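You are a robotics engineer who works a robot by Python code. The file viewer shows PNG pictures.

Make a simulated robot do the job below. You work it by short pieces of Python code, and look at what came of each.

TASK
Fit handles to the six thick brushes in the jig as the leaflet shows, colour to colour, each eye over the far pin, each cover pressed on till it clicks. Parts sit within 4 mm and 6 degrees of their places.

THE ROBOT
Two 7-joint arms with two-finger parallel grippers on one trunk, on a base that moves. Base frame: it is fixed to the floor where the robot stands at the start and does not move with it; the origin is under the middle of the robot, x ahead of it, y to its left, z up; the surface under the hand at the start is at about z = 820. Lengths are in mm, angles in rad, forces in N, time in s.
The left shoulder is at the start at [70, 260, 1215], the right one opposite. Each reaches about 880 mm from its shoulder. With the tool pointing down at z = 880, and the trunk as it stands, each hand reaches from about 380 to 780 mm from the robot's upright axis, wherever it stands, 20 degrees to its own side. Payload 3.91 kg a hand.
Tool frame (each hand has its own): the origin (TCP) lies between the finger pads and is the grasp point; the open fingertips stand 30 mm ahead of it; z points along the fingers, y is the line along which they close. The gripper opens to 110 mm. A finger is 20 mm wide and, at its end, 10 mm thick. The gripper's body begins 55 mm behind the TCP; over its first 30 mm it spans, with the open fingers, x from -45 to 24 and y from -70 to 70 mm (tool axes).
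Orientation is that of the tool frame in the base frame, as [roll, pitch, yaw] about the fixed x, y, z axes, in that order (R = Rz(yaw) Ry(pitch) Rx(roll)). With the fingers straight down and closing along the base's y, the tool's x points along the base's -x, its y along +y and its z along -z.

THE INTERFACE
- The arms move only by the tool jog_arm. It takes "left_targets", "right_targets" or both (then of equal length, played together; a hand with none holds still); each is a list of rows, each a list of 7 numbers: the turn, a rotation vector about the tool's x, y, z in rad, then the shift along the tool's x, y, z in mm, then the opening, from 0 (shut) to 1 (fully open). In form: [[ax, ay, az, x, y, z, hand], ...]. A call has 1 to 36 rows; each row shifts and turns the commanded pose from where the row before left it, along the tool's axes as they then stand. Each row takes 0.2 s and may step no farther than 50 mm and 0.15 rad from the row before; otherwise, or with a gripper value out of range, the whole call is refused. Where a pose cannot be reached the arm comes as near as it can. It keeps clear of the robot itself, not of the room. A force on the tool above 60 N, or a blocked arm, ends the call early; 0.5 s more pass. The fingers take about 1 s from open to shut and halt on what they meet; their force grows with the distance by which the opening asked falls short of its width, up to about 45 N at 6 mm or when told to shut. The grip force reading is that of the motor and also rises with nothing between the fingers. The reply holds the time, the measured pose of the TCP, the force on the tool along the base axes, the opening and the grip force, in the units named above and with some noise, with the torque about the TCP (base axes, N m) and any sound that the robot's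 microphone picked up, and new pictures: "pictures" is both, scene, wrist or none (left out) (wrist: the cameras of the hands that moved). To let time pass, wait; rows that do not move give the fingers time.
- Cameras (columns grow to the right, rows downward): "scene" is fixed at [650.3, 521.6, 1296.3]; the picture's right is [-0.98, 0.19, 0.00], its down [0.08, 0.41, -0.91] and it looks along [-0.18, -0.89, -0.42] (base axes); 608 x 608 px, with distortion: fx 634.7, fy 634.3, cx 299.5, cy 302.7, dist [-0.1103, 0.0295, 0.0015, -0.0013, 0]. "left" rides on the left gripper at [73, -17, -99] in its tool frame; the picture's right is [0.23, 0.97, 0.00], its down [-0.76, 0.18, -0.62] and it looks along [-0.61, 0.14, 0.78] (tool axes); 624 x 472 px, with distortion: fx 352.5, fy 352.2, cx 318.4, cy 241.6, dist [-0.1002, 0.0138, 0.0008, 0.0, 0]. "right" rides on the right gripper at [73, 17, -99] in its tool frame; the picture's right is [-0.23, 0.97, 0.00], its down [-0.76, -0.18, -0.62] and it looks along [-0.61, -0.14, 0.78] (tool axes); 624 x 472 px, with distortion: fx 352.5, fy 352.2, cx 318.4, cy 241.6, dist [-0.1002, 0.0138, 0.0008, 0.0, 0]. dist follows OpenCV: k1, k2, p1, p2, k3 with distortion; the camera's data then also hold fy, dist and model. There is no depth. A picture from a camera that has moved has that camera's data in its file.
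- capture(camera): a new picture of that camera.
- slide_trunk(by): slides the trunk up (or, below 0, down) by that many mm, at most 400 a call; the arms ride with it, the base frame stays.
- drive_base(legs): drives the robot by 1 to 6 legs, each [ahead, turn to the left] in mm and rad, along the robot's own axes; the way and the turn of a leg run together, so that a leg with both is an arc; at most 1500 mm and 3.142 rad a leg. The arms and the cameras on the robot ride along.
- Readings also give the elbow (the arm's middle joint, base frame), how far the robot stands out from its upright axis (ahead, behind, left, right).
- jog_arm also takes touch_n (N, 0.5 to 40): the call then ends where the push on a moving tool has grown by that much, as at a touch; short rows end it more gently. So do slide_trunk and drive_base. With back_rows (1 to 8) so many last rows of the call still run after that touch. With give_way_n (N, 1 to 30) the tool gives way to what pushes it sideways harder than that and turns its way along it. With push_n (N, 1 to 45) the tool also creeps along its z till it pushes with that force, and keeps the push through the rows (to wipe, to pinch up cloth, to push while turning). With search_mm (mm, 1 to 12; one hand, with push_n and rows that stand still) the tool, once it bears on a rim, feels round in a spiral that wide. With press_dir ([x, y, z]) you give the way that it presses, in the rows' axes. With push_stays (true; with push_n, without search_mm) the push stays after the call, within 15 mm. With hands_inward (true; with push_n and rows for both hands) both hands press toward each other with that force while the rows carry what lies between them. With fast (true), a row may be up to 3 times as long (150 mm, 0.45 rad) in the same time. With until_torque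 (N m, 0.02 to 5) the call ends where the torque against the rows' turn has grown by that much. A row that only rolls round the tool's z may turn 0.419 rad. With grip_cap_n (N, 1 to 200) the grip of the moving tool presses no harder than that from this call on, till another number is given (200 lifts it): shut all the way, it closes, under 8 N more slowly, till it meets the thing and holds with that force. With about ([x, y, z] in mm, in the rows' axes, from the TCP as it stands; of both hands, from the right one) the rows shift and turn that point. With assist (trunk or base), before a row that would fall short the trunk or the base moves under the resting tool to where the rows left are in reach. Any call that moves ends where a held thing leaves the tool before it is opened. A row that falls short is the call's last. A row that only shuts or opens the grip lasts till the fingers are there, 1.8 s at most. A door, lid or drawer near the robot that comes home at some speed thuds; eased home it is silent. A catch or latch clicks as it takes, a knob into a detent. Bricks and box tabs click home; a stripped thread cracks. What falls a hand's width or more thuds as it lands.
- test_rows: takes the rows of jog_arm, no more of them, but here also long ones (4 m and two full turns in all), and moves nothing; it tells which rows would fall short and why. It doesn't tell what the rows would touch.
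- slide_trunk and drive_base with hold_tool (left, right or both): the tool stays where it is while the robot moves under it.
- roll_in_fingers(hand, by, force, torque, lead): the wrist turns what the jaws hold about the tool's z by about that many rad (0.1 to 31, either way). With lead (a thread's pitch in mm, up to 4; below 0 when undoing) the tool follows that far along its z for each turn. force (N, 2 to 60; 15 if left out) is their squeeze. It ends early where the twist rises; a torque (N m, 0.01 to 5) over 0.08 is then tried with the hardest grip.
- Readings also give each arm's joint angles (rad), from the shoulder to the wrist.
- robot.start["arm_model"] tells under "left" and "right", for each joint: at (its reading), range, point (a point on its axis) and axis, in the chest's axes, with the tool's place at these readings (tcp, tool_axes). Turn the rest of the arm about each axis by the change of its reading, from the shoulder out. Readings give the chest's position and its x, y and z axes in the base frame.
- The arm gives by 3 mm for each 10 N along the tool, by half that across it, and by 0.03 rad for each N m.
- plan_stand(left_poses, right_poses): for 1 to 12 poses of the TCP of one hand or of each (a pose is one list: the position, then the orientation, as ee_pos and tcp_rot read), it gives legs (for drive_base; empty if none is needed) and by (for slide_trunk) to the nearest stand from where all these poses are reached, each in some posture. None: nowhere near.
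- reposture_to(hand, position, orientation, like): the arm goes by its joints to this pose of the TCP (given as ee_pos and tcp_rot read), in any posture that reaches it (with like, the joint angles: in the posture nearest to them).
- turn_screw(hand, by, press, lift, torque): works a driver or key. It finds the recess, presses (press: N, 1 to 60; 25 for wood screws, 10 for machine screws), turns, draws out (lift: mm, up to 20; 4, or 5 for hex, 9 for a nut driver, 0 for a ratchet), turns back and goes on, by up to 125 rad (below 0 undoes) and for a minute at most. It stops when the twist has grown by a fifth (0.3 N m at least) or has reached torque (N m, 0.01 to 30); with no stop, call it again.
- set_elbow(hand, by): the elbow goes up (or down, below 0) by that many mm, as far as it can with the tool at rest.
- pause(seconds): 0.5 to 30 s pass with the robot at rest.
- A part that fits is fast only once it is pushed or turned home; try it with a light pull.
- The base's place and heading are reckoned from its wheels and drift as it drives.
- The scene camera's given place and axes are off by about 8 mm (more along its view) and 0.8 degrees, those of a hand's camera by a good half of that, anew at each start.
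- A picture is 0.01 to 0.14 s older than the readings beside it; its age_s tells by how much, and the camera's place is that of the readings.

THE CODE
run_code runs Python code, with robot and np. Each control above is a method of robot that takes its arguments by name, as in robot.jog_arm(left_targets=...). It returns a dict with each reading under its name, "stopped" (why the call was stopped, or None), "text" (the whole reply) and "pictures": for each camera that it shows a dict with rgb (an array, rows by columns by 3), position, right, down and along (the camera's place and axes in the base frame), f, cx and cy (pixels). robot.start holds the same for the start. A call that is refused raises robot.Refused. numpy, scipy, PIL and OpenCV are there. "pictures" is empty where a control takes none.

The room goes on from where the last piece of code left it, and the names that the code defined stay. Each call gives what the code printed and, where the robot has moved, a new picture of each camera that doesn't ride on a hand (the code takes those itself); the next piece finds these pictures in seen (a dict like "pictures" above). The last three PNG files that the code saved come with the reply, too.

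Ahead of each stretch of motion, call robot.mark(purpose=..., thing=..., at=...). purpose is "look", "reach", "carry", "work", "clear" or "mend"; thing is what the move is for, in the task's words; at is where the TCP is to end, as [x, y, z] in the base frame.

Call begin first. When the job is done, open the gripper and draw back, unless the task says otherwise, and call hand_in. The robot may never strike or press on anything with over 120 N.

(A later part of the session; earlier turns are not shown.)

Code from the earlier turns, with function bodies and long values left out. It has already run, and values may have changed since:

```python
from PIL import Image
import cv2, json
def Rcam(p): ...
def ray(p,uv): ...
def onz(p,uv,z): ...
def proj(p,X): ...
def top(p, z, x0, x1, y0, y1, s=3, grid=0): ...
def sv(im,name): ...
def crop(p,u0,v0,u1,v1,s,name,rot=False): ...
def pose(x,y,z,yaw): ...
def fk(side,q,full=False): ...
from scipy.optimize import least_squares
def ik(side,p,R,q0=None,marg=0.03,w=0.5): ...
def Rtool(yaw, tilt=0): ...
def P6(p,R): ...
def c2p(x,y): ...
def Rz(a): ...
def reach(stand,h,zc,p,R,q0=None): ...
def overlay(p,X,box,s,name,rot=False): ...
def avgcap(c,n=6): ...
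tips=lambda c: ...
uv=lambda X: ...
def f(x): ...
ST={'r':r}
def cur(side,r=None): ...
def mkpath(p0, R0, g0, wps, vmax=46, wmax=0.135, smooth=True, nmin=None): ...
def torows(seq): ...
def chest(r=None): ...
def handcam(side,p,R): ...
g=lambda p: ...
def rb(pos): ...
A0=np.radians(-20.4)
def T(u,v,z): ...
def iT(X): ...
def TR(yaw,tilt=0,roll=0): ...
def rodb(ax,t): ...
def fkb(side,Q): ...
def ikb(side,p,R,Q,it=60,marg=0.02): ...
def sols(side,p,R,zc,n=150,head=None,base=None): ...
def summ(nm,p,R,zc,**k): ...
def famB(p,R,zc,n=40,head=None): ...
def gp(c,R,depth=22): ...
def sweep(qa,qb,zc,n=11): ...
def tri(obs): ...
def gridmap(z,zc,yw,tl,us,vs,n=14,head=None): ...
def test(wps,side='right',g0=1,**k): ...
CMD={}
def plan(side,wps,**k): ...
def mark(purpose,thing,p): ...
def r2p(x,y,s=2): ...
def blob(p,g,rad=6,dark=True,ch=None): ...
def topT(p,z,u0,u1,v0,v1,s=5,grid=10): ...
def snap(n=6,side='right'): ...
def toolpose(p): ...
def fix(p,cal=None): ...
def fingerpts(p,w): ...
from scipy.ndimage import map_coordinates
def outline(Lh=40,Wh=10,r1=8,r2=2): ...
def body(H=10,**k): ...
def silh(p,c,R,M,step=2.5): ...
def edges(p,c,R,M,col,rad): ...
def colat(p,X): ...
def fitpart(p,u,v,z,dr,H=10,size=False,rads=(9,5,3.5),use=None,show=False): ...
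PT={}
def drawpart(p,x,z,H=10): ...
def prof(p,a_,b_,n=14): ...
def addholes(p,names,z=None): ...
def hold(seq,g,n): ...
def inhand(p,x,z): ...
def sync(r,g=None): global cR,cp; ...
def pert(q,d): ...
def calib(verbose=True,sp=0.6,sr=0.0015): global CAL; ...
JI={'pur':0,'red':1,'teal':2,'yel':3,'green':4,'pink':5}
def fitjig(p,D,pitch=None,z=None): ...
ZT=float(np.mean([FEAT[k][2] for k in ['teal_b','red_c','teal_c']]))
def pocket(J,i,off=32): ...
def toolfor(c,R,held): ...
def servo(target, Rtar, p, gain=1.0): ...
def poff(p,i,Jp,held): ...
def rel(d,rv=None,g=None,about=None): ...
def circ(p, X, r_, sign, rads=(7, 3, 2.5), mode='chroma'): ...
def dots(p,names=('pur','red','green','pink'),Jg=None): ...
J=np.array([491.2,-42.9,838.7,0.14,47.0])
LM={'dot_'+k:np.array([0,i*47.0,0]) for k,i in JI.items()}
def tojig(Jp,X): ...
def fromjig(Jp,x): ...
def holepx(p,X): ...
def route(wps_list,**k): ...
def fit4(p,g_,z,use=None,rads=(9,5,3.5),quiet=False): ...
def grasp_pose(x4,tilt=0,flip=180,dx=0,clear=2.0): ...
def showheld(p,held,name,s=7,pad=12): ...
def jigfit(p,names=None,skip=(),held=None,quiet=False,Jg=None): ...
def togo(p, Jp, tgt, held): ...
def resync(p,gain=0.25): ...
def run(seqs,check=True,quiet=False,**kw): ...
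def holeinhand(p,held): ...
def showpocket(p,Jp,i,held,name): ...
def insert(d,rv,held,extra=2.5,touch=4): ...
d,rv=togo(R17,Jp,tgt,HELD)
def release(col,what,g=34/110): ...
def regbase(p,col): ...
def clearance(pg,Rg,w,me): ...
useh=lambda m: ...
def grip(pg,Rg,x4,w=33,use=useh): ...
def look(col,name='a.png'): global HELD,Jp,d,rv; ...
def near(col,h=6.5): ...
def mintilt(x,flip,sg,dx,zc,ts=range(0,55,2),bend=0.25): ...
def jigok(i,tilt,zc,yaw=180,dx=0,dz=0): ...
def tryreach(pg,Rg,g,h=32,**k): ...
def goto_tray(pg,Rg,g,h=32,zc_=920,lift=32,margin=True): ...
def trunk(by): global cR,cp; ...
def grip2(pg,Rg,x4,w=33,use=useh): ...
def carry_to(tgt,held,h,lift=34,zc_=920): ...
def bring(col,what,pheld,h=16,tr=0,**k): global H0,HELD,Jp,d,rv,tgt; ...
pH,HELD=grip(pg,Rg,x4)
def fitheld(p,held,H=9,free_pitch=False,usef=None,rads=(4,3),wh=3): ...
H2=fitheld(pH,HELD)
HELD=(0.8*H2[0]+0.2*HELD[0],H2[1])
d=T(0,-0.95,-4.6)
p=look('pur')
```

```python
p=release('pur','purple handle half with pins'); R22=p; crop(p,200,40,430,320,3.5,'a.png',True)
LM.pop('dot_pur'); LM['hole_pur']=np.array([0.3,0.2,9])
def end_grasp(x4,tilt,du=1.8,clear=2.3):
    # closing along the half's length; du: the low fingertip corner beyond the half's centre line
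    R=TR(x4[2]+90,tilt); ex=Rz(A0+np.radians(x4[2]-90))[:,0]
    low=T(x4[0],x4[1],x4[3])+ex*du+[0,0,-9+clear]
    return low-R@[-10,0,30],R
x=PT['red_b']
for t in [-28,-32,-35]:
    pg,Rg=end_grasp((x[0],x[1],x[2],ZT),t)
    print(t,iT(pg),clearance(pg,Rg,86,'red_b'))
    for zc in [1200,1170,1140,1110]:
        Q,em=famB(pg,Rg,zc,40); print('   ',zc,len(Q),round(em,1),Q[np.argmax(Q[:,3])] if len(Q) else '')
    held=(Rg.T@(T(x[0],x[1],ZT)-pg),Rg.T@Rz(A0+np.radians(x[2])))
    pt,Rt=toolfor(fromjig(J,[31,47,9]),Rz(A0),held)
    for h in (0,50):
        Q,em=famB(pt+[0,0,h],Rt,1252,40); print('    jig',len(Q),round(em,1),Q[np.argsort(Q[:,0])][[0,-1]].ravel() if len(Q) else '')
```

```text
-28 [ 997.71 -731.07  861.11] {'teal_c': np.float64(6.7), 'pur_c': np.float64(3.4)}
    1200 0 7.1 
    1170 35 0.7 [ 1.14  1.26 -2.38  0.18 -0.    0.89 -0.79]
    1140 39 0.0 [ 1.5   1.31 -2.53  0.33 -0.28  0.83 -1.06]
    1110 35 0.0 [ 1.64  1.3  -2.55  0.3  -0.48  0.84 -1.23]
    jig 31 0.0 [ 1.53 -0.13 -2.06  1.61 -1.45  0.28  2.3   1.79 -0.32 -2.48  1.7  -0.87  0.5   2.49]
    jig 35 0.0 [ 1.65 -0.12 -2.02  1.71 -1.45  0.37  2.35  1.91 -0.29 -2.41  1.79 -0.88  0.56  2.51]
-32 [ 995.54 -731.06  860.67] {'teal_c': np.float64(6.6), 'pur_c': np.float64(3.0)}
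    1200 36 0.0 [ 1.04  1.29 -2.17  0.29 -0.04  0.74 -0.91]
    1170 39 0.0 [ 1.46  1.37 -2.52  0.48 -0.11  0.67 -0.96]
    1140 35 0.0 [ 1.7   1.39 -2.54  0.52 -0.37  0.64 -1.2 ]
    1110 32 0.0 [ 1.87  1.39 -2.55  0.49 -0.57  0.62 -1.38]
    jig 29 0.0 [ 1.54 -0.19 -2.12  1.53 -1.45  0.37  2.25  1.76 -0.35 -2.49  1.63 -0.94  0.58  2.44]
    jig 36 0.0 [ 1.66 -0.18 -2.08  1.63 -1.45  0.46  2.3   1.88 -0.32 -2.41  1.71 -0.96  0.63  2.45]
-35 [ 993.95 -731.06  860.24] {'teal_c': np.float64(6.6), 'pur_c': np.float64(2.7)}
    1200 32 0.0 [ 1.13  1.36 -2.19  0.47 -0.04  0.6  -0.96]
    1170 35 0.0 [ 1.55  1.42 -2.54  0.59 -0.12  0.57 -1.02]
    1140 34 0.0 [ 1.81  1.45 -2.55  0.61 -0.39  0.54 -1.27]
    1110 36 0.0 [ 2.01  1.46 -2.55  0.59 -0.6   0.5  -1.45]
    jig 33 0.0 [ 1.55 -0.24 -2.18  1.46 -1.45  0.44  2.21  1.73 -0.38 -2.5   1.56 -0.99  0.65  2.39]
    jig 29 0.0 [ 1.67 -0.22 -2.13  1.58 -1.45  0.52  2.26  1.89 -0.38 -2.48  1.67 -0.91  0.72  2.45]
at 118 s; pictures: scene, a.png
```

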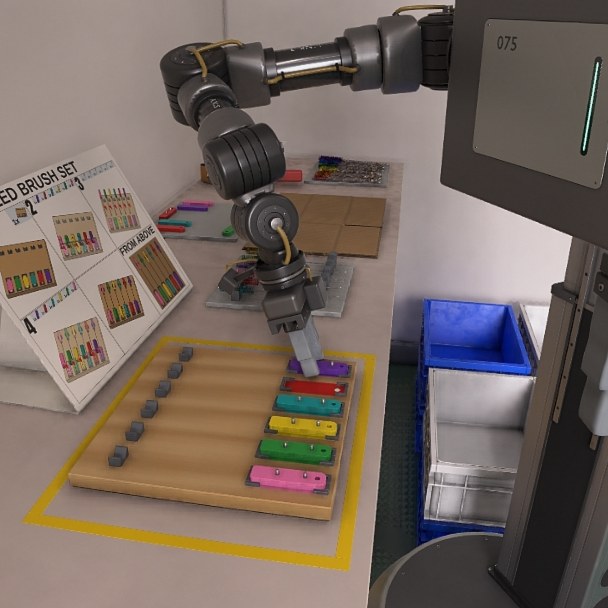

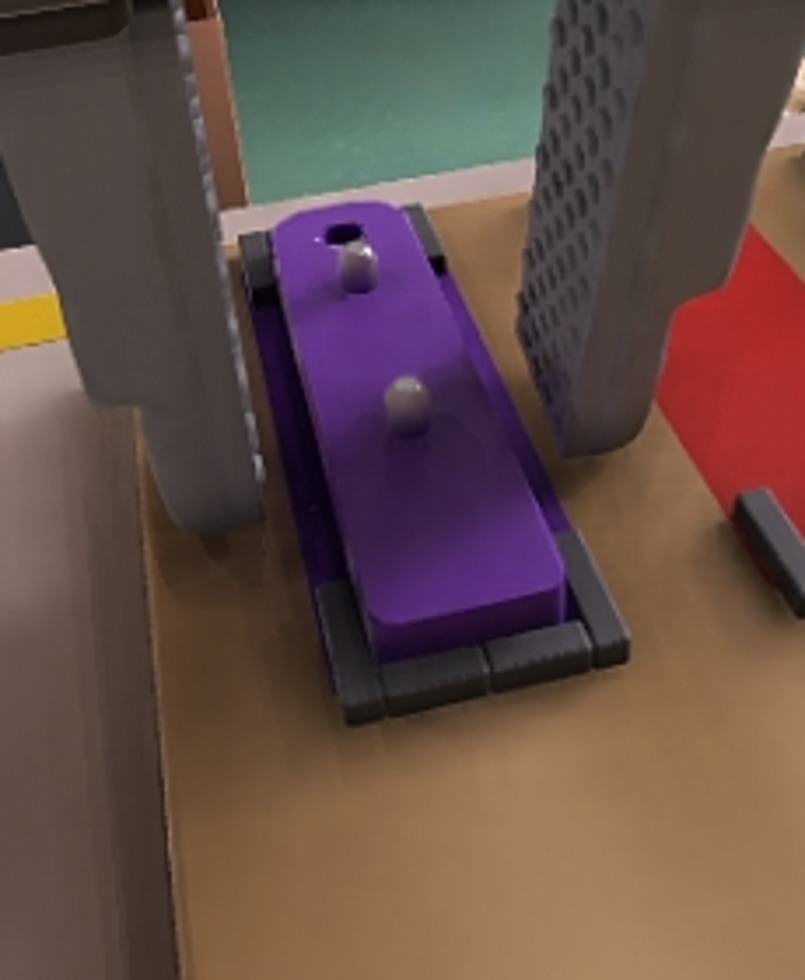

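```python
TL=-30
pg,Rg=end_grasp((x[0],x[1],x[2],ZT),TL,du=1.0); print(iT(pg),clearance(pg,Rg,86,'red_b'))
sq=goto_tray(pg,Rg,88/110,h=92)
if sq:
    mark('reach','red handle half with pins',pg)
    r=run({'right':sq})
    p=snap(8); crop(p,0,0,624,472,2,'b.png',True)
    x4=fit4(p,PT['red_b'],ZT,rads=(10,6,3.5)); resync(p,0); pg,Rg=end_grasp(x4,TL,du=1.0); print(iT(pg-CMD['right'][0]))
    for k in ['pur_c','teal_c']: print(k,end=' '); fit4(p,PT[k],ZT)
```

```text
[ 995.82 -731.06  860.91] {'teal_c': np.float64(6.6), 'pur_c': np.float64(2.4)}
24 every row is in reach
right 24 rows t 123.0 at [ 994.3 -732.5  952. ] err [-1.5 -1.4 -0.9] [ 0.28 -0.14 -0.18] F [-0.8 -0.5 -0.6] grip 88.0 0.1 q [ 1.3   1.32 -2.19  0.31 -0.39  0.75 -1.23] el [ 668. -554. 1203.] chest 1250.7
fit4 [1002.46 -731.39   89.92  836.25] n 85 med 0.11
[  1.21   0.98 -90.66]
pur_c fit4 [ 957.78 -789.18    0.    837.65] n 66 med 0.47
teal_c fit4 [ 959.23 -661.33   -0.69  836.3 ] n 85 med 0.08
at 123 s; pictures: scene, b.png
```

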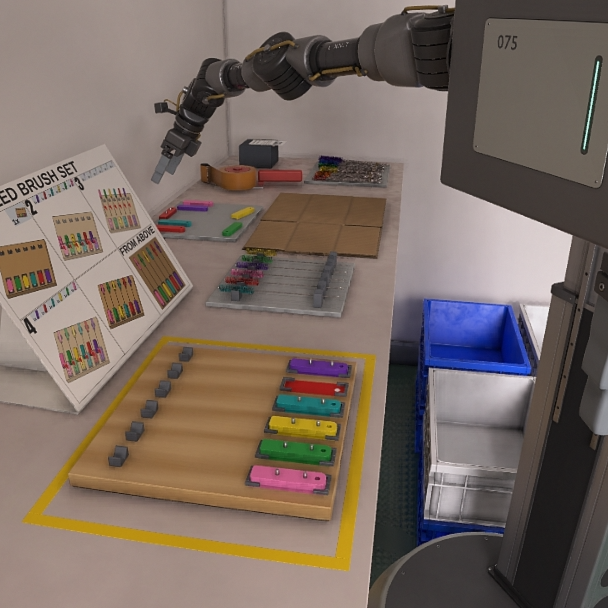

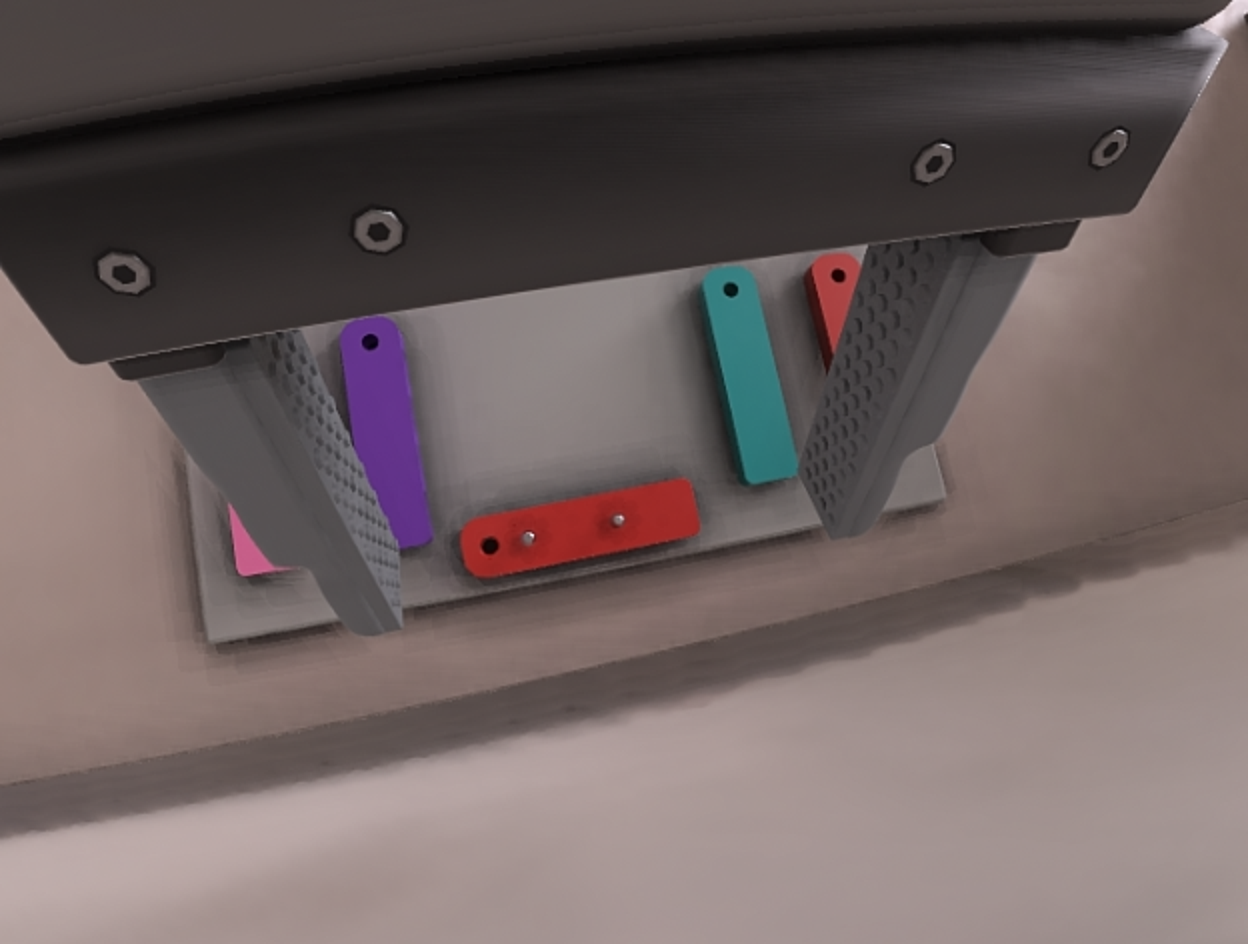

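```python
trunk(-79)
p=snap(8); crop(p,0,0,624,472,2,'b.png',True)
x4=fit4(p,x4[:3],x4[3],use=lambda m:(np.abs(m[:,0])<33)|(m[:,0]>0)); resync(p,0); pg,Rg=end_grasp(x4,TL,du=1.0); print(iT(pg-CMD['right'][0]))
sv(topT(fix(p),x4[3],975,1025,-810,-660,8),'a.png')
print(robot.test_rows(right_targets=torows(plan('right',[(pg,Rg,86/110,4)])))['text'])
```

```text
trunk 1171.1 t 124.5 at [ 994.6 -731.4  874. ] F [ 0.1  0.5 -0.4] q [ 1.3   1.31 -2.16  0.3  -0.42  0.75 -1.26] None
fit4 [1001.97 -732.15   89.89  836.32] n 74 med 0.07
[  0.93   0.95 -12.4 ]
every row is in reach
at 125 s; pictures: scene, b.png, a.png
```

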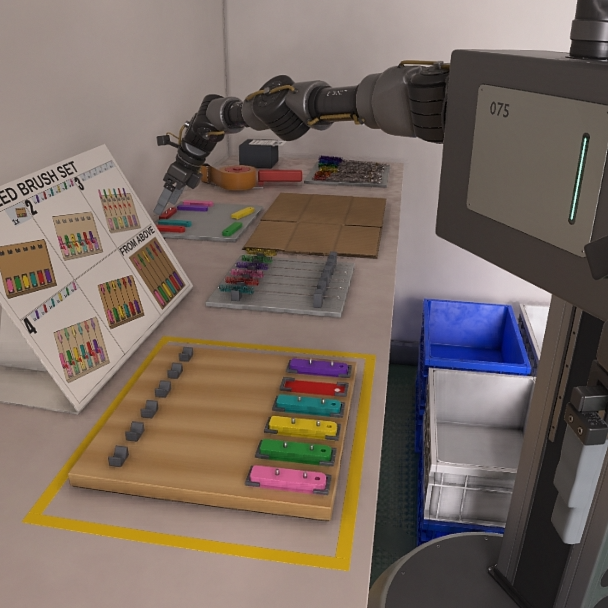

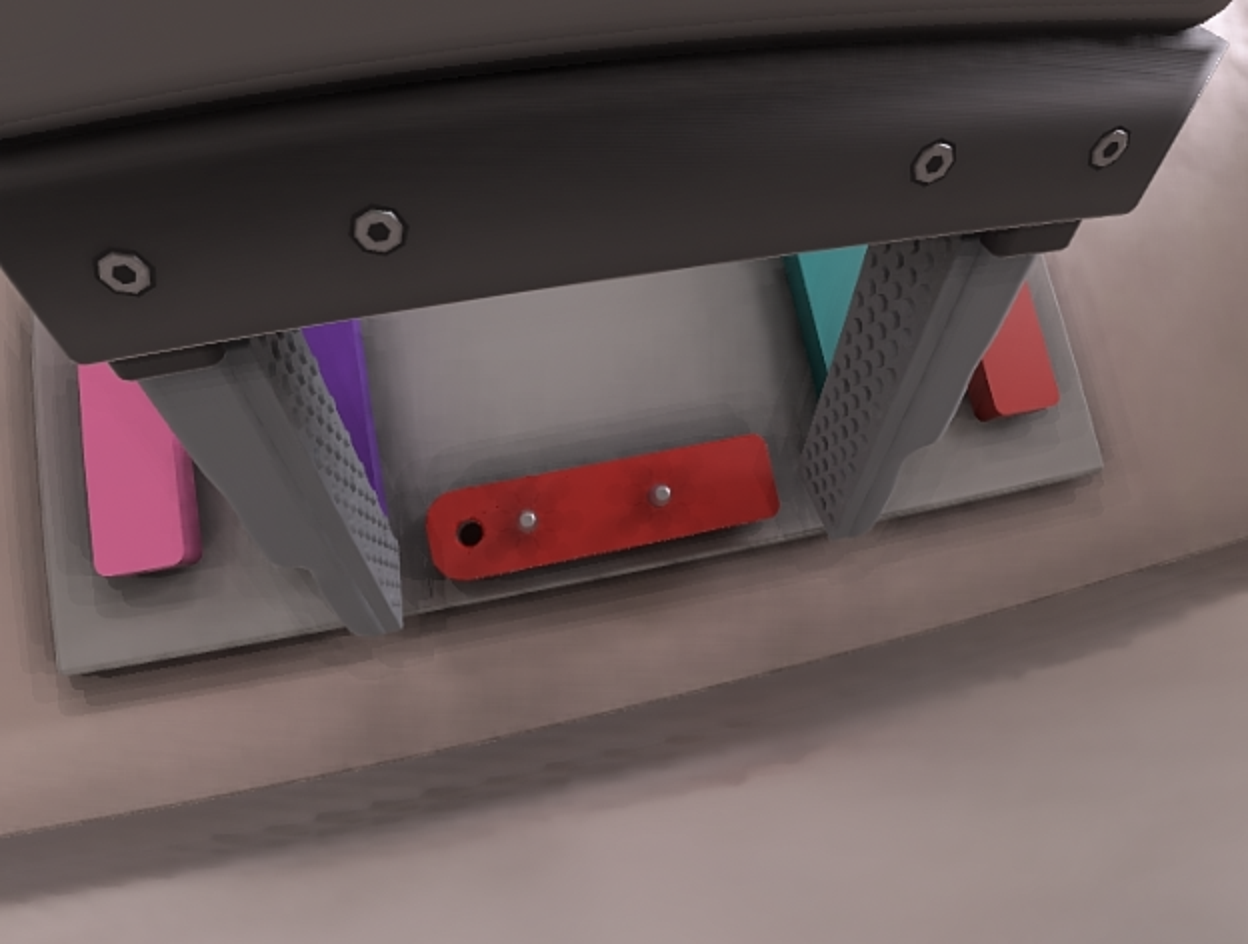

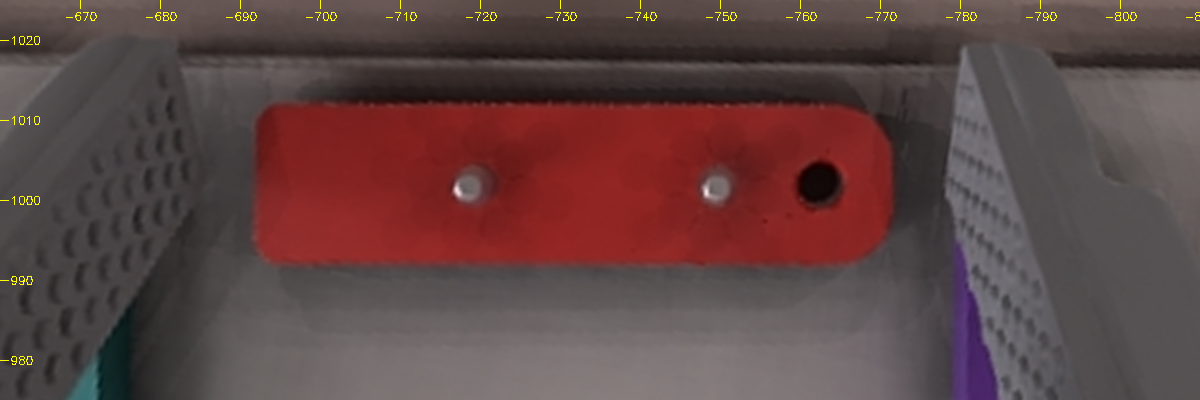

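```python
sq=hold(plan('right',[(pg,Rg,88/110,3.5)]),88/110,1)
r=run({'right':sq},touch_n=4)
p=snap(); xa=fit4(p,x4[:3],x4[3],use=lambda m:(np.abs(m[:,0])<33)|(m[:,0]>0)); resync(p,0); pg2,_=end_grasp(xa,TL,du=1.0); print(iT(pg2-CMD['right'][0]))
if not r['stopped'] and np.linalg.norm(pg2-CMD['right'][0])<2:
    pc,Rc,g0=CMD['right']; r=run({'right':[(pc,Rc,g0),(pc,Rc,0)]})
    pH=snap(8); xh=fit4(pH,xa[:3],xa[3],use=lambda m:(np.abs(m[:,0])<33)|(m[:,0]>0)&(m[:,1]>3)); HELD=inhand(pH,xh,xh[3]); print(holeinhand(pH,HELD)); showheld(pH,HELD,'a.png',5)
```

```text
right 6 rows t 126.0 at [ 996.  -731.5  860.2] err [-0.7  0.6 -0.4] [ 0.18 -0.25 -0.25] F [ 0.1 -0.4 -0.1] grip 88.0 0.0 q [ 1.21  1.29 -2.15  0.27 -0.33  0.78 -1.18] el [ 668. -547. 1111.] chest 1171.1
fit4 [1002.68 -732.02   90.02  836.28] n 74 med 0.1
[-0.08  0.01  0.39]
right 1 rows t 127.0 at [ 997.1 -732.3  860.8] err [-0.3 -0.2  0.6] [ 0.23 -0.2   0.18] F [-0.3 -0.1  0.1] grip 78.8 45.6 q [ 1.19  1.29 -2.15  0.25 -0.3   0.8  -1.15] el [ 670. -545. 1108.] chest 1171.1
fit4 [1002.4  -732.26   89.96  837.14] n 62 med 0.09
in hand [-7.28  0.18 23.14] x-axis [-0.   -1.    0.01] z [ 0.5  -0.01 -0.86]
[-30.12  -0.24  -0.  ]
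at 127 s; pictures: scene, a.png
```

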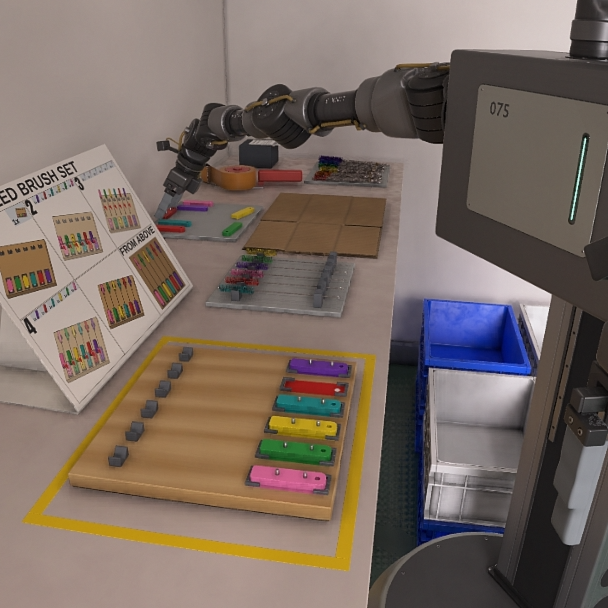

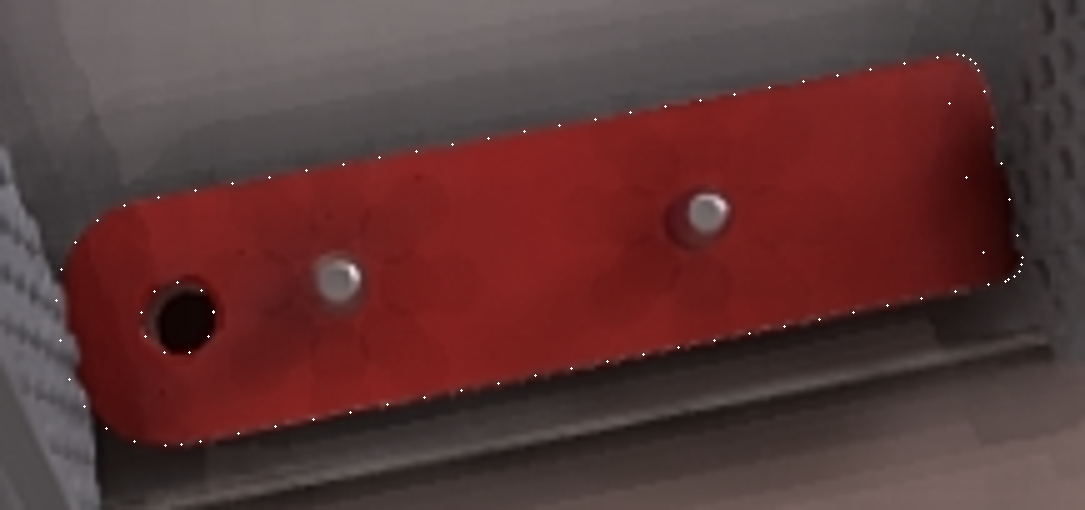

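```python
H0=holeinhand(pH,HELD); tgt=(30.9,47.2,0,9); resync(pH,0)
pt,_=toolfor(fromjig(J,[tgt[0],tgt[1],tgt[3]]),Rz(A0+np.radians(J[3])),HELD); mark('carry','red handle half with pins',pt)
trunk(81)
p=snap(); print(holeinhand(p,HELD)-H0); showheld(p,HELD,'a.png',5)
if np.linalg.norm(holeinhand(p,HELD)-H0)<0.8:
    sq,pt=carry_to(tgt,HELD,20,lift=0,zc_=930)
    if sq:
        run({'right':hold(sq,0,1)}); p=snap(8); crop(p,0,0,624,472,2,'b.png',True); showheld(p,HELD,'c.png',5)
```

```text
trunk 1251.9 t 128.7 at [ 996.2 -731.6  941.6] F [ 0.2  0.4 -0.7] q [ 1.19  1.29 -2.14  0.26 -0.32  0.79 -1.17] None
[ 0.13  0.35 -0.  ]
25 every row is in reach
right 26 rows t 134.4 at [520.2  10.1 890.7] err [-1.8  0.4 -0.7] [ 0.15 -0.33  0.26] F [-0.3  0.4 -0.1] grip 78.8 44.9 q [ 1.68 -0.22 -2.22  1.65 -1.26  0.44  2.36] el [ 612.  -25. 1271.] chest 1250.2
at 134 s; pictures: scene, a.png, b.png, c.png
```

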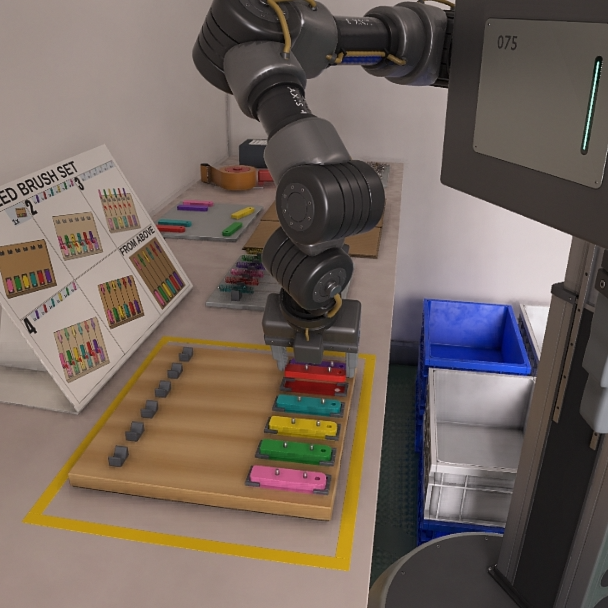

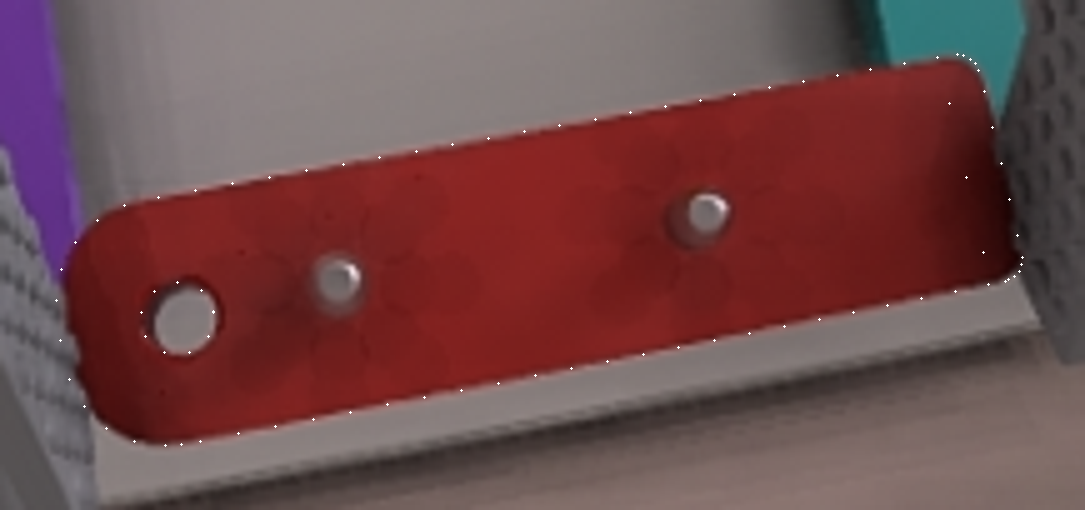

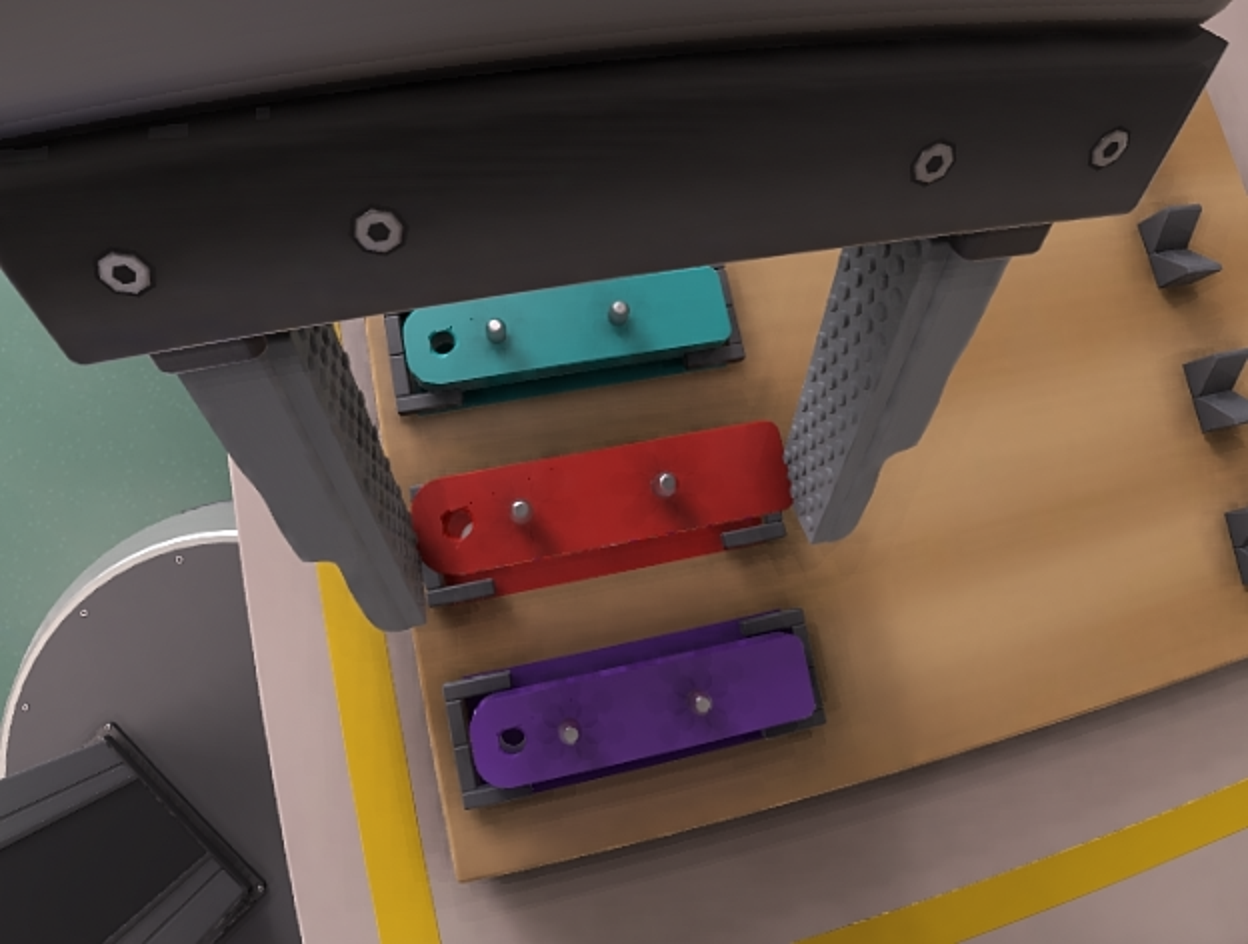

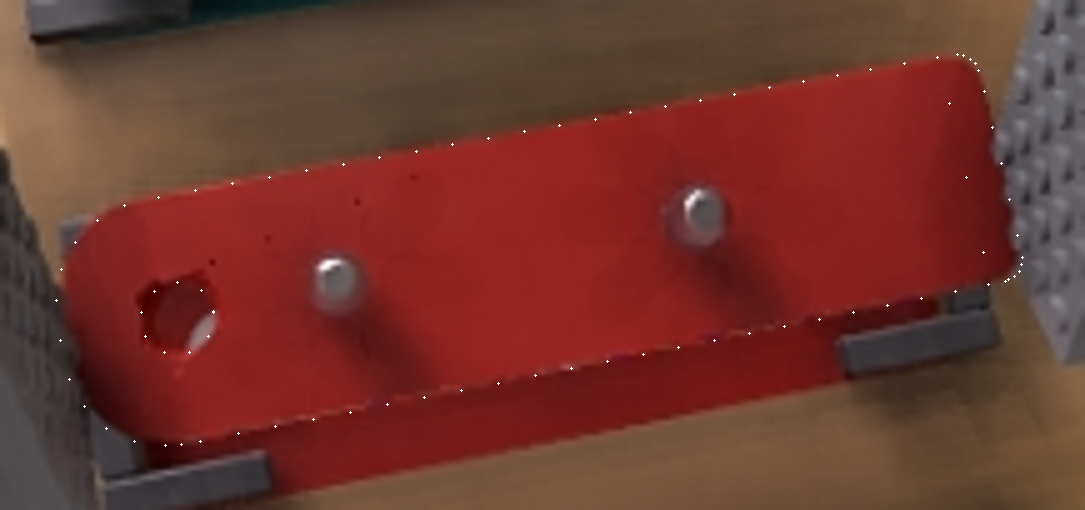

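```python
def wall_edges():
    E=[]  # point (jig xy), outward normal
    for i in range(6):
        cy=47*i
        for sx in(-1,1):
            for y in np.arange(-12,12.1,3): E.append((31+sx*44.35,cy+y,sx,0,i))
            for sy in(-1,1):
                for x in np.arange(31,42.1,2.75): E.append((31+sx*x,cy+sy*14.35,0,sy,i))
                for y in(11.7,13.1): E.append((31+sx*28.45,cy+sy*y,-sx,0,i))
    return np.array(E)
WE=wall_edges()
def occl(p,X,held=None,tops=None,Jp=None):
    q=fix(p); t,Rt=toolpose(p); o=q['position']; s=np.linspace(0,0.985,260); Pw=o+s[None,:,None]*(X-o)[:,None]; Pz=(Pw-t)@Rt; w=ST['r']['right_grip_width']/2
    bad=((np.abs(Pz[...,0])<np.where(Pz[...,2]<8,13.5,11.5))&(np.abs(Pz[...,1])>w-1.5)&(np.abs(Pz[...,1])<w+np.where(Pz[...,2]<8,18.5,12))&(Pz[...,2]<31.5)).any(1)
    bad|=((Pz[...,0]<27)&(Pz[...,2]<-52)&(np.abs(Pz[...,1])<72)).any(1)
    if held is not None:
        l=(Pz-held[0])@held[1]; bad|=((np.abs(l[...,0])<41.2)&(np.abs(l[...,1])<11.2)&(l[...,2]<1)&(l[...,2]>-10)).any(1)
    l=(Pw-T(*Jp[:3]))@Rz(A0+np.radians(Jp[3]))
    for i,h in (tops or {}).items(): bad|=((np.abs(l[...,0]-31)<41)&(np.abs(l[...,1]-47*i)<11)&(l[...,2]<h+0.8)).any(1)
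    return bad
TOPS={0:9,2:9,3:9,4:9,5:9}
def wallfit(p,held=None,Jg=None,only=None,show=None):
    q=fix(p); x=np.array((J if Jg is None else Jg)[:4]); img=p['rgb'].astype(float); sat=np.ptp(img,axis=2)
    for rad in (3.0,1.6,1.0):
        Rj=Rz(A0+np.radians(x[3])); cj=tojig(np.r_[x,47],q['position']); E=WE if only is None else WE[np.isin(WE[:,4],only)]
        face=((cj[:2]-E[:,:2])*E[:,2:4]).sum(1)>0; Lp=np.c_[E[:,:2],np.where(face,0,4.0)]; N=np.c_[E[:,2:4],np.zeros(len(E))]
        X=Lp@Rj.T+T(*x[:3]); u0=proj(q,X); k=(u0[:,0]>8)&(u0[:,0]<616)&(u0[:,1]>8)&(u0[:,1]<464)
        k&=~occl(p,X,held,TOPS,np.r_[x,47])&~occl(p,X+N@Rj.T*1.2,held,TOPS,np.r_[x,47]); Lp,N,X=Lp[k],N[k],X[k]
        ss=np.linspace(-rad,rad,41); W=X[:,None]+(N@Rj.T)[:,None]*ss[None,:,None]; uu=proj(q,W.reshape(-1,3)).reshape(len(X),-1,2)
        I=map_coordinates(sat,[uu[...,1],uu[...,0]],order=1); st=max(2,int(round(0.5/(ss[1]-ss[0])/2))*2); g_=I[:,st:]-I[:,:-st]; ok=g_.max(1)>5
        w=np.clip(g_-0.65*g_.max(1,keepdims=True),0,None)+1e-9; off=(w*ss[st//2:-st//2]).sum(1)/w.sum(1)
        e=proj(q,X+(N@Rj.T)*off[:,None])[ok]; Lp,N=Lp[ok],N[ok]; dirs=ray(q,e)
        def f(y):
            Rj=Rz(A0+np.radians(y[3])); o=Rj.T@(q['position']-T(*y[:3])); dd=dirs@Rj; Pp=o+dd*((Lp[:,2]-o[2])/dd[:,2])[:,None]
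            return np.r_[((Pp-Lp)*N).sum(1)-y[4],(y[2]-J[2])*0.1,(y[3]-J[3])*0.5]
        s=least_squares(f,np.r_[x,0],loss='cauchy',f_scale=0.2); x=s.x[:4]
    print('walls',s.x,'n',len(Lp),'med',np.median(np.abs(s.fun)).round(2))
    if show:
        im=np.array(Image.fromarray(p['rgb']).resize((1248,944),Image.BICUBIC))
        for (a_,b_),rr in zip(e,s.fun): cv2.circle(im,(int(a_*2+1),int(b_*2+1)),1,(0,255,0) if abs(rr)<0.3 else (255,0,255),-1)
        sv(np.ascontiguousarray(im[::-1,::-1]),show)
    return np.r_[x,47]
HELD=(HELD[0]+HELD[1]@[-0.2,0,0],HELD[1])
Jp=wallfit(p,HELD,show='a.png'); Jh=jigfit(p,skip=('red',)); d,rv=togo(p,Jp,(31,47,0,9),HELD); togo(p,Jh,tgt,HELD)
for col in ['teal','pur']:
    c=iT(fromjig(Jp,[31,47*JI[col],9])); x=fit4(p,(c[0],c[1],Jp[3]),c[2],rads=(3,2.5)); print(col,tojig(Jp,T(x[0],x[1],x[3]))-[31,47*JI[col],9],x[2]-Jp[3])
```

```text
walls [492.58 -43.65 838.29   0.27   0.02] n 76 med 0.07
jig [493.05 -43.42 838.7    0.14] ['hole_pur'] res px 0.0
to go [  2.1   -1.43 -20.45] turn [-0.06  0.28 -0.14]
to go [  2.57  -1.07 -20.04] turn [-0.06  0.28 -0.27]
fit4 [523.32  50.18   0.37 846.61] n 84 med 0.23
teal [ 0.19 -0.31 -0.69] 0.09612174486160674
fit4 [523.75 -43.57   0.14 847.5 ] n 56 med 0.14
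pur [ 0.18 -0.06  0.2 ] -0.1309116402882816
at 134 s; pictures: a.png
```

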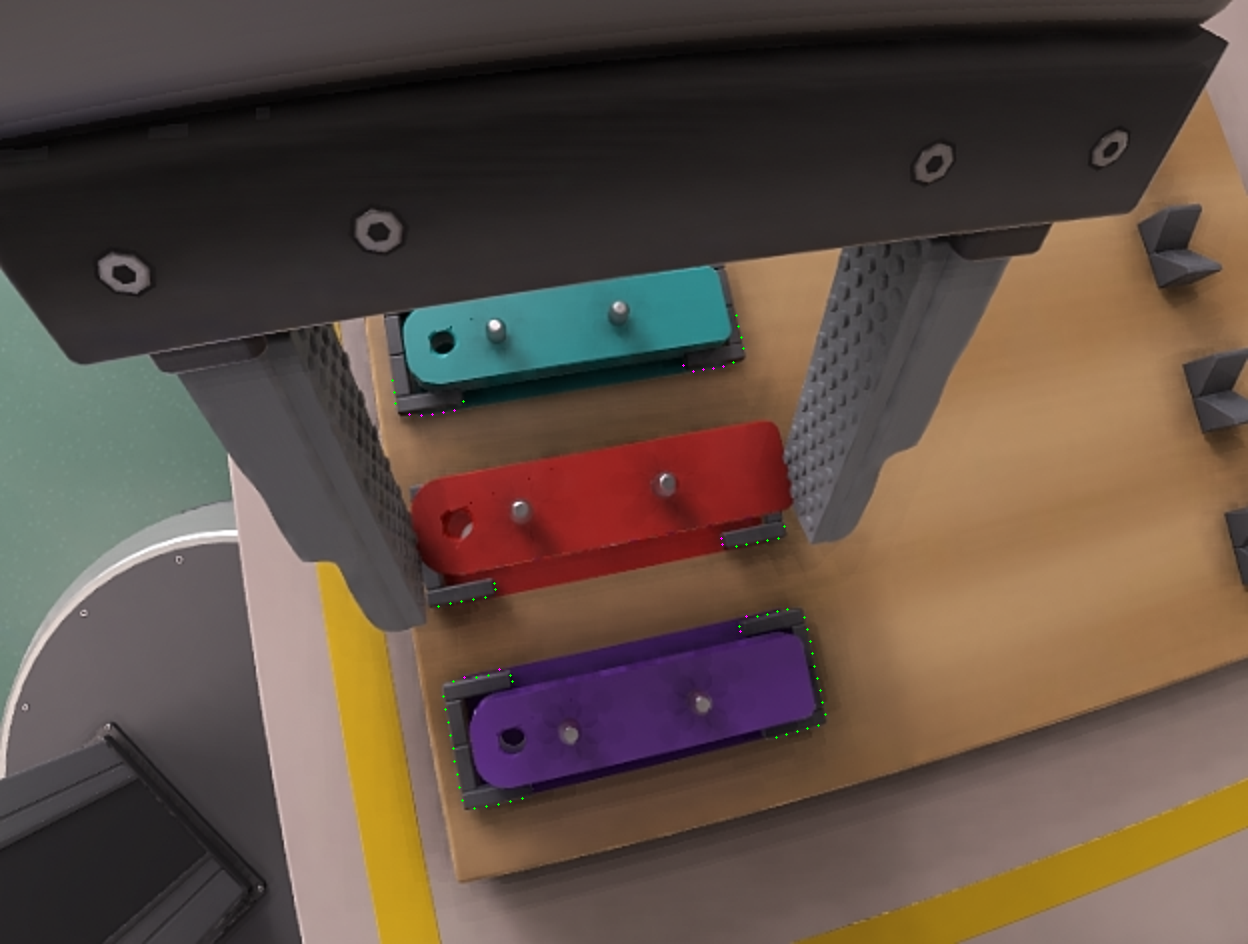

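```python
resync(p,0); tgt=(31,47,0,9)
run({'right':hold(plan('right',[rel(d+[0,0,6.5],rv*[0,0,0],0,HELD[0])],vmax=5),0,1)})
p=snap(8); Jp=wallfit(p,HELD); d,rv=togo(p,Jp,tgt,HELD); resync(p,0); showheld(p,HELD,'a.png',5,25)
```

```text
right 5 rows t 135.4 at [521.3   9.1 878.5] err [-2.1  0.3  1. ] [ 0.15 -0.33  0.26] F [-0.1  0.2 -0.4] grip 78.8 45.1 q [ 1.65 -0.22 -2.24  1.63 -1.26  0.42  2.35] el [ 613.  -24. 1260.] chest 1250.2
walls [492.14 -42.44 837.55   0.23   0.34] n 75 med 0.09
to go [ 0.33  0.29 -8.31] turn [-0.2   0.27 -0.15]
at 135 s; pictures: scene, a.png
```

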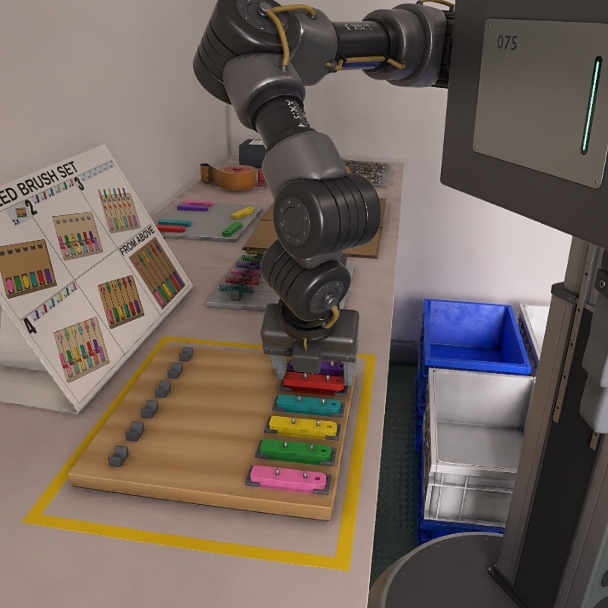

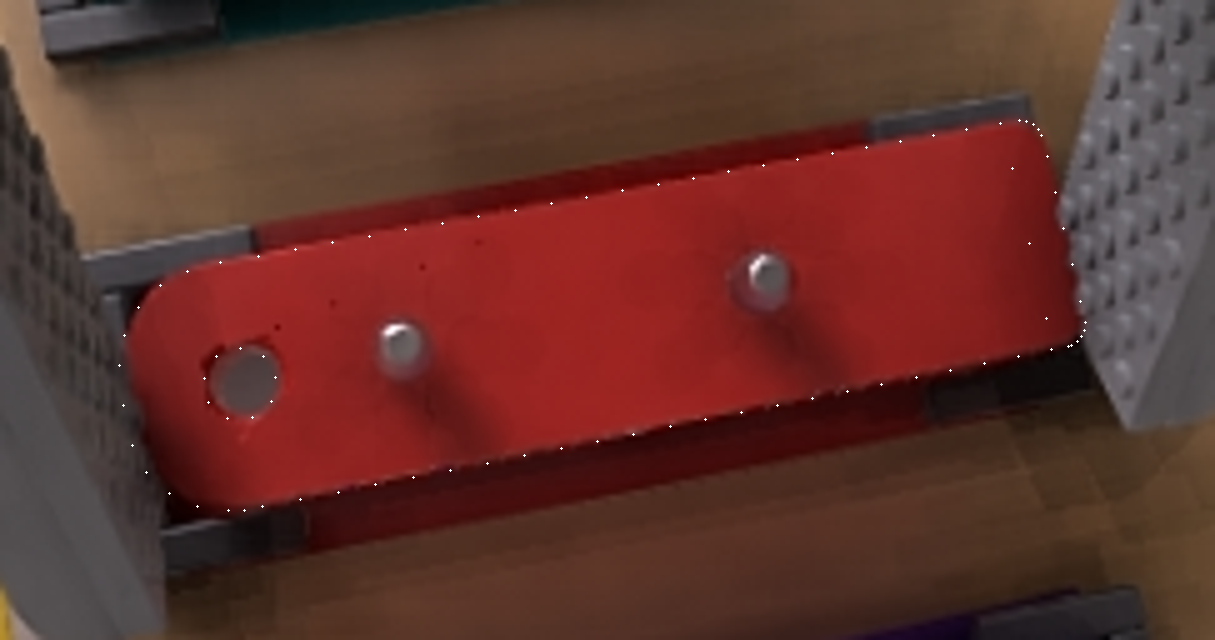

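```python
S_b=avgcap('scene',4)
d=T(0.3,0.2,-7.5)
r=insert(d,rv*0,HELD,extra=1.5,touch=3.5)
p=snap(8); Jp=wallfit(p,HELD); d,rv=togo(p,Jp,tgt,HELD); resync(p,0); showheld(p,HELD,'a.png',5,25)
S_a=avgcap('scene',8); overlay(S_a,None,(262,355,366,420),12,'b.png')
```

```text
right 8 rows t 137.1 at [524.    9.2 876.5] err [ 0.9 -0.6  7. ] [ 0.15 -0.33  0.38] F [ 0.5 -0.9  0.5] grip 78.8 45.0 q [ 1.64 -0.22 -2.24  1.62 -1.26  0.42  2.34] el [ 609.  -20. 1257.] chest 1250.2
  | stopped in row 6 (right hand): the force on the tool changed by as much as was asked; the commanded pose now lies on the row's line, as far along as the tool got
walls [492.33 -43.86 837.1    0.34   0.28] n 75 med 0.09
to go [-1.27 -0.3  -5.74] turn [-0.02  0.3  -0.18]
at 137 s; pictures: scene, a.png, b.png
```

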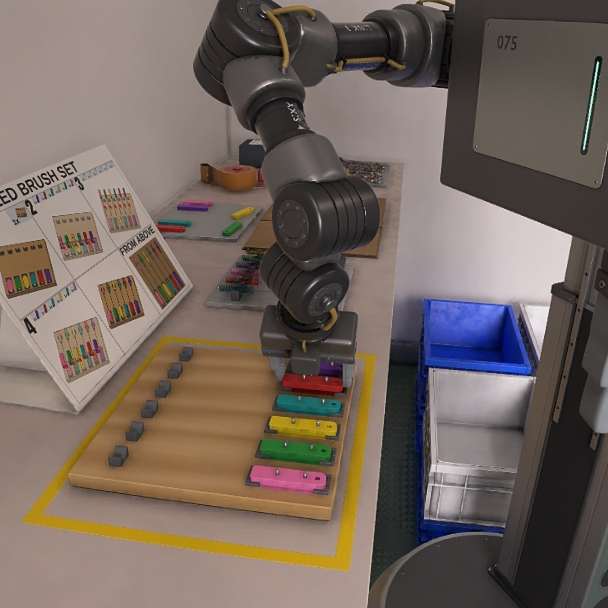

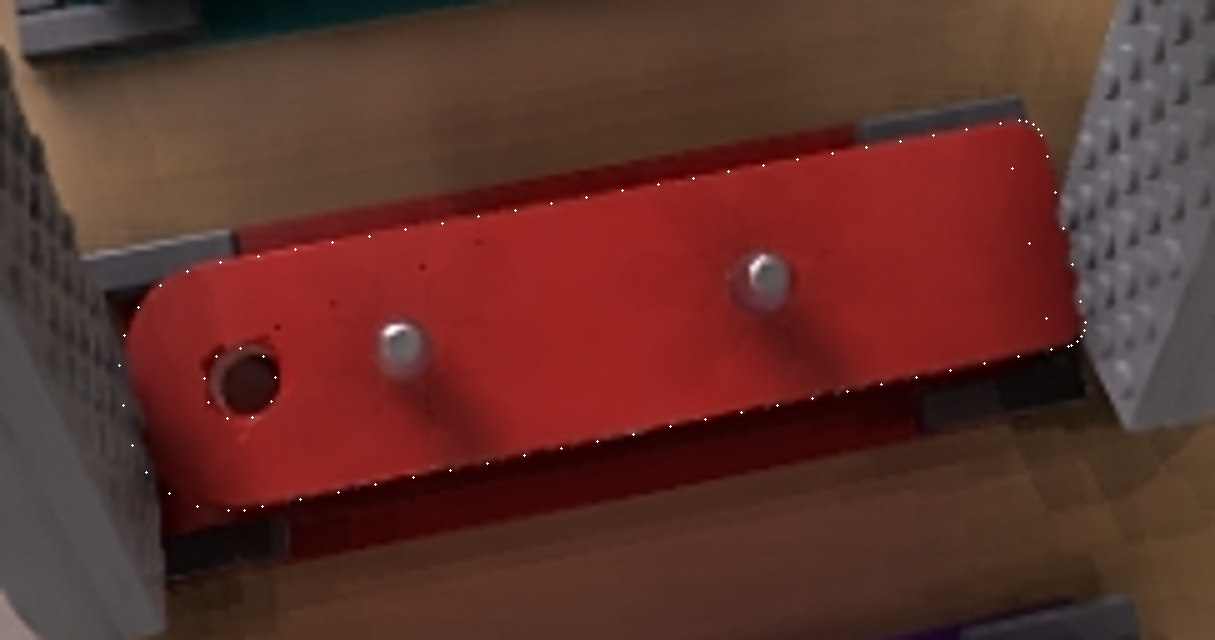

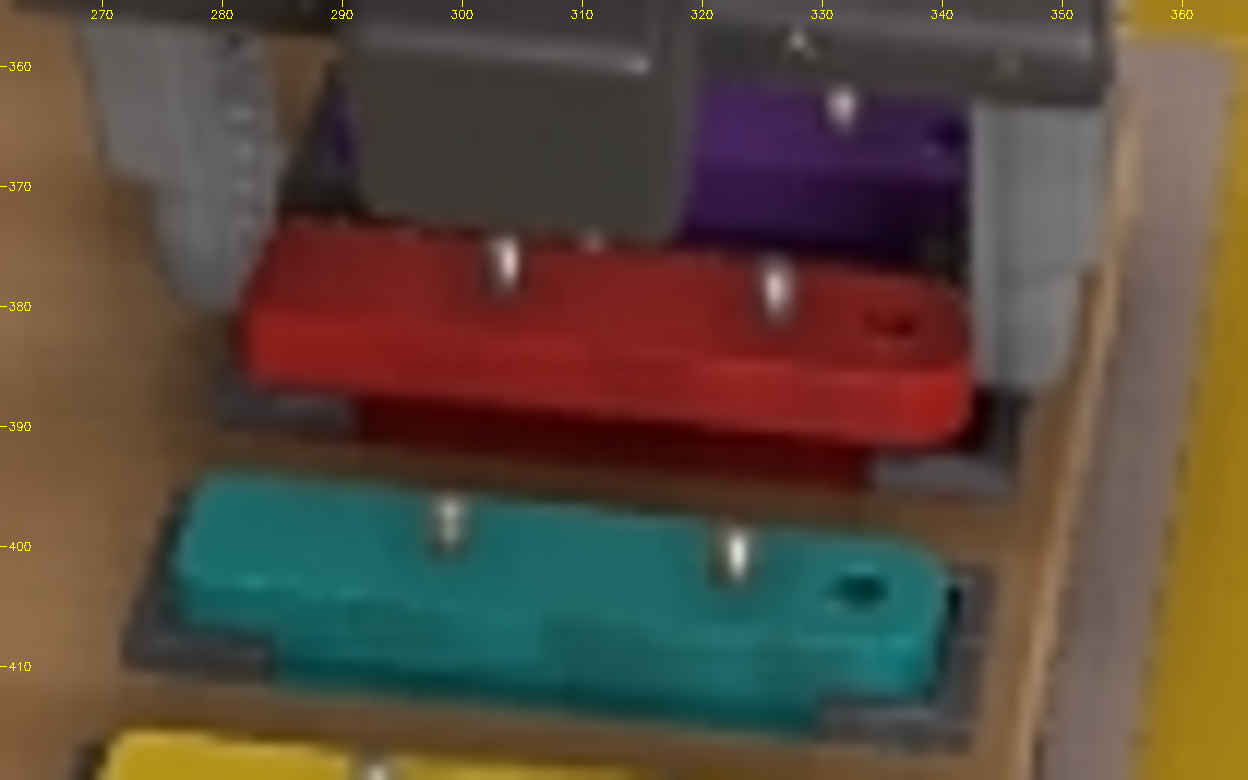

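```python
pc,Rc,_=CMD['right']; dn=[float(v) for v in Rc.T@[0,0,-1.]]
sq=hold(plan('right',[rel(T(-1.4,-0.25,0))+(0.35,)],smooth=False),0,3)
r=run({'right':sq},push_n=3,press_dir=dn)
p=snap(8); Jp=wallfit(p,HELD); d,rv=togo(p,Jp,tgt,HELD); resync(p,0); showheld(p,HELD,'a.png',5,25)
S_a=avgcap('scene',8); overlay(S_a,None,(262,355,366,420),12,'b.png')
```

```text
right 8 rows t 138.8 at [521.9   9.5 875.1] err [-1.1  0.8 -0.4] [ 0.09 -0.53  0.21] F [ 1.  -1.   2.7] grip 78.8 45.0 q [ 1.64 -0.23 -2.24  1.62 -1.26  0.42  2.35] el [ 607.  -23. 1257.] chest 1250.3
walls [492.56 -43.61 836.96   0.24   0.16] n 76 med 0.08
to go [ 0.11 -0.21 -5.09] turn [-0.09  0.63 -0.2 ]
at 139 s; pictures: scene, a.png, b.png
```

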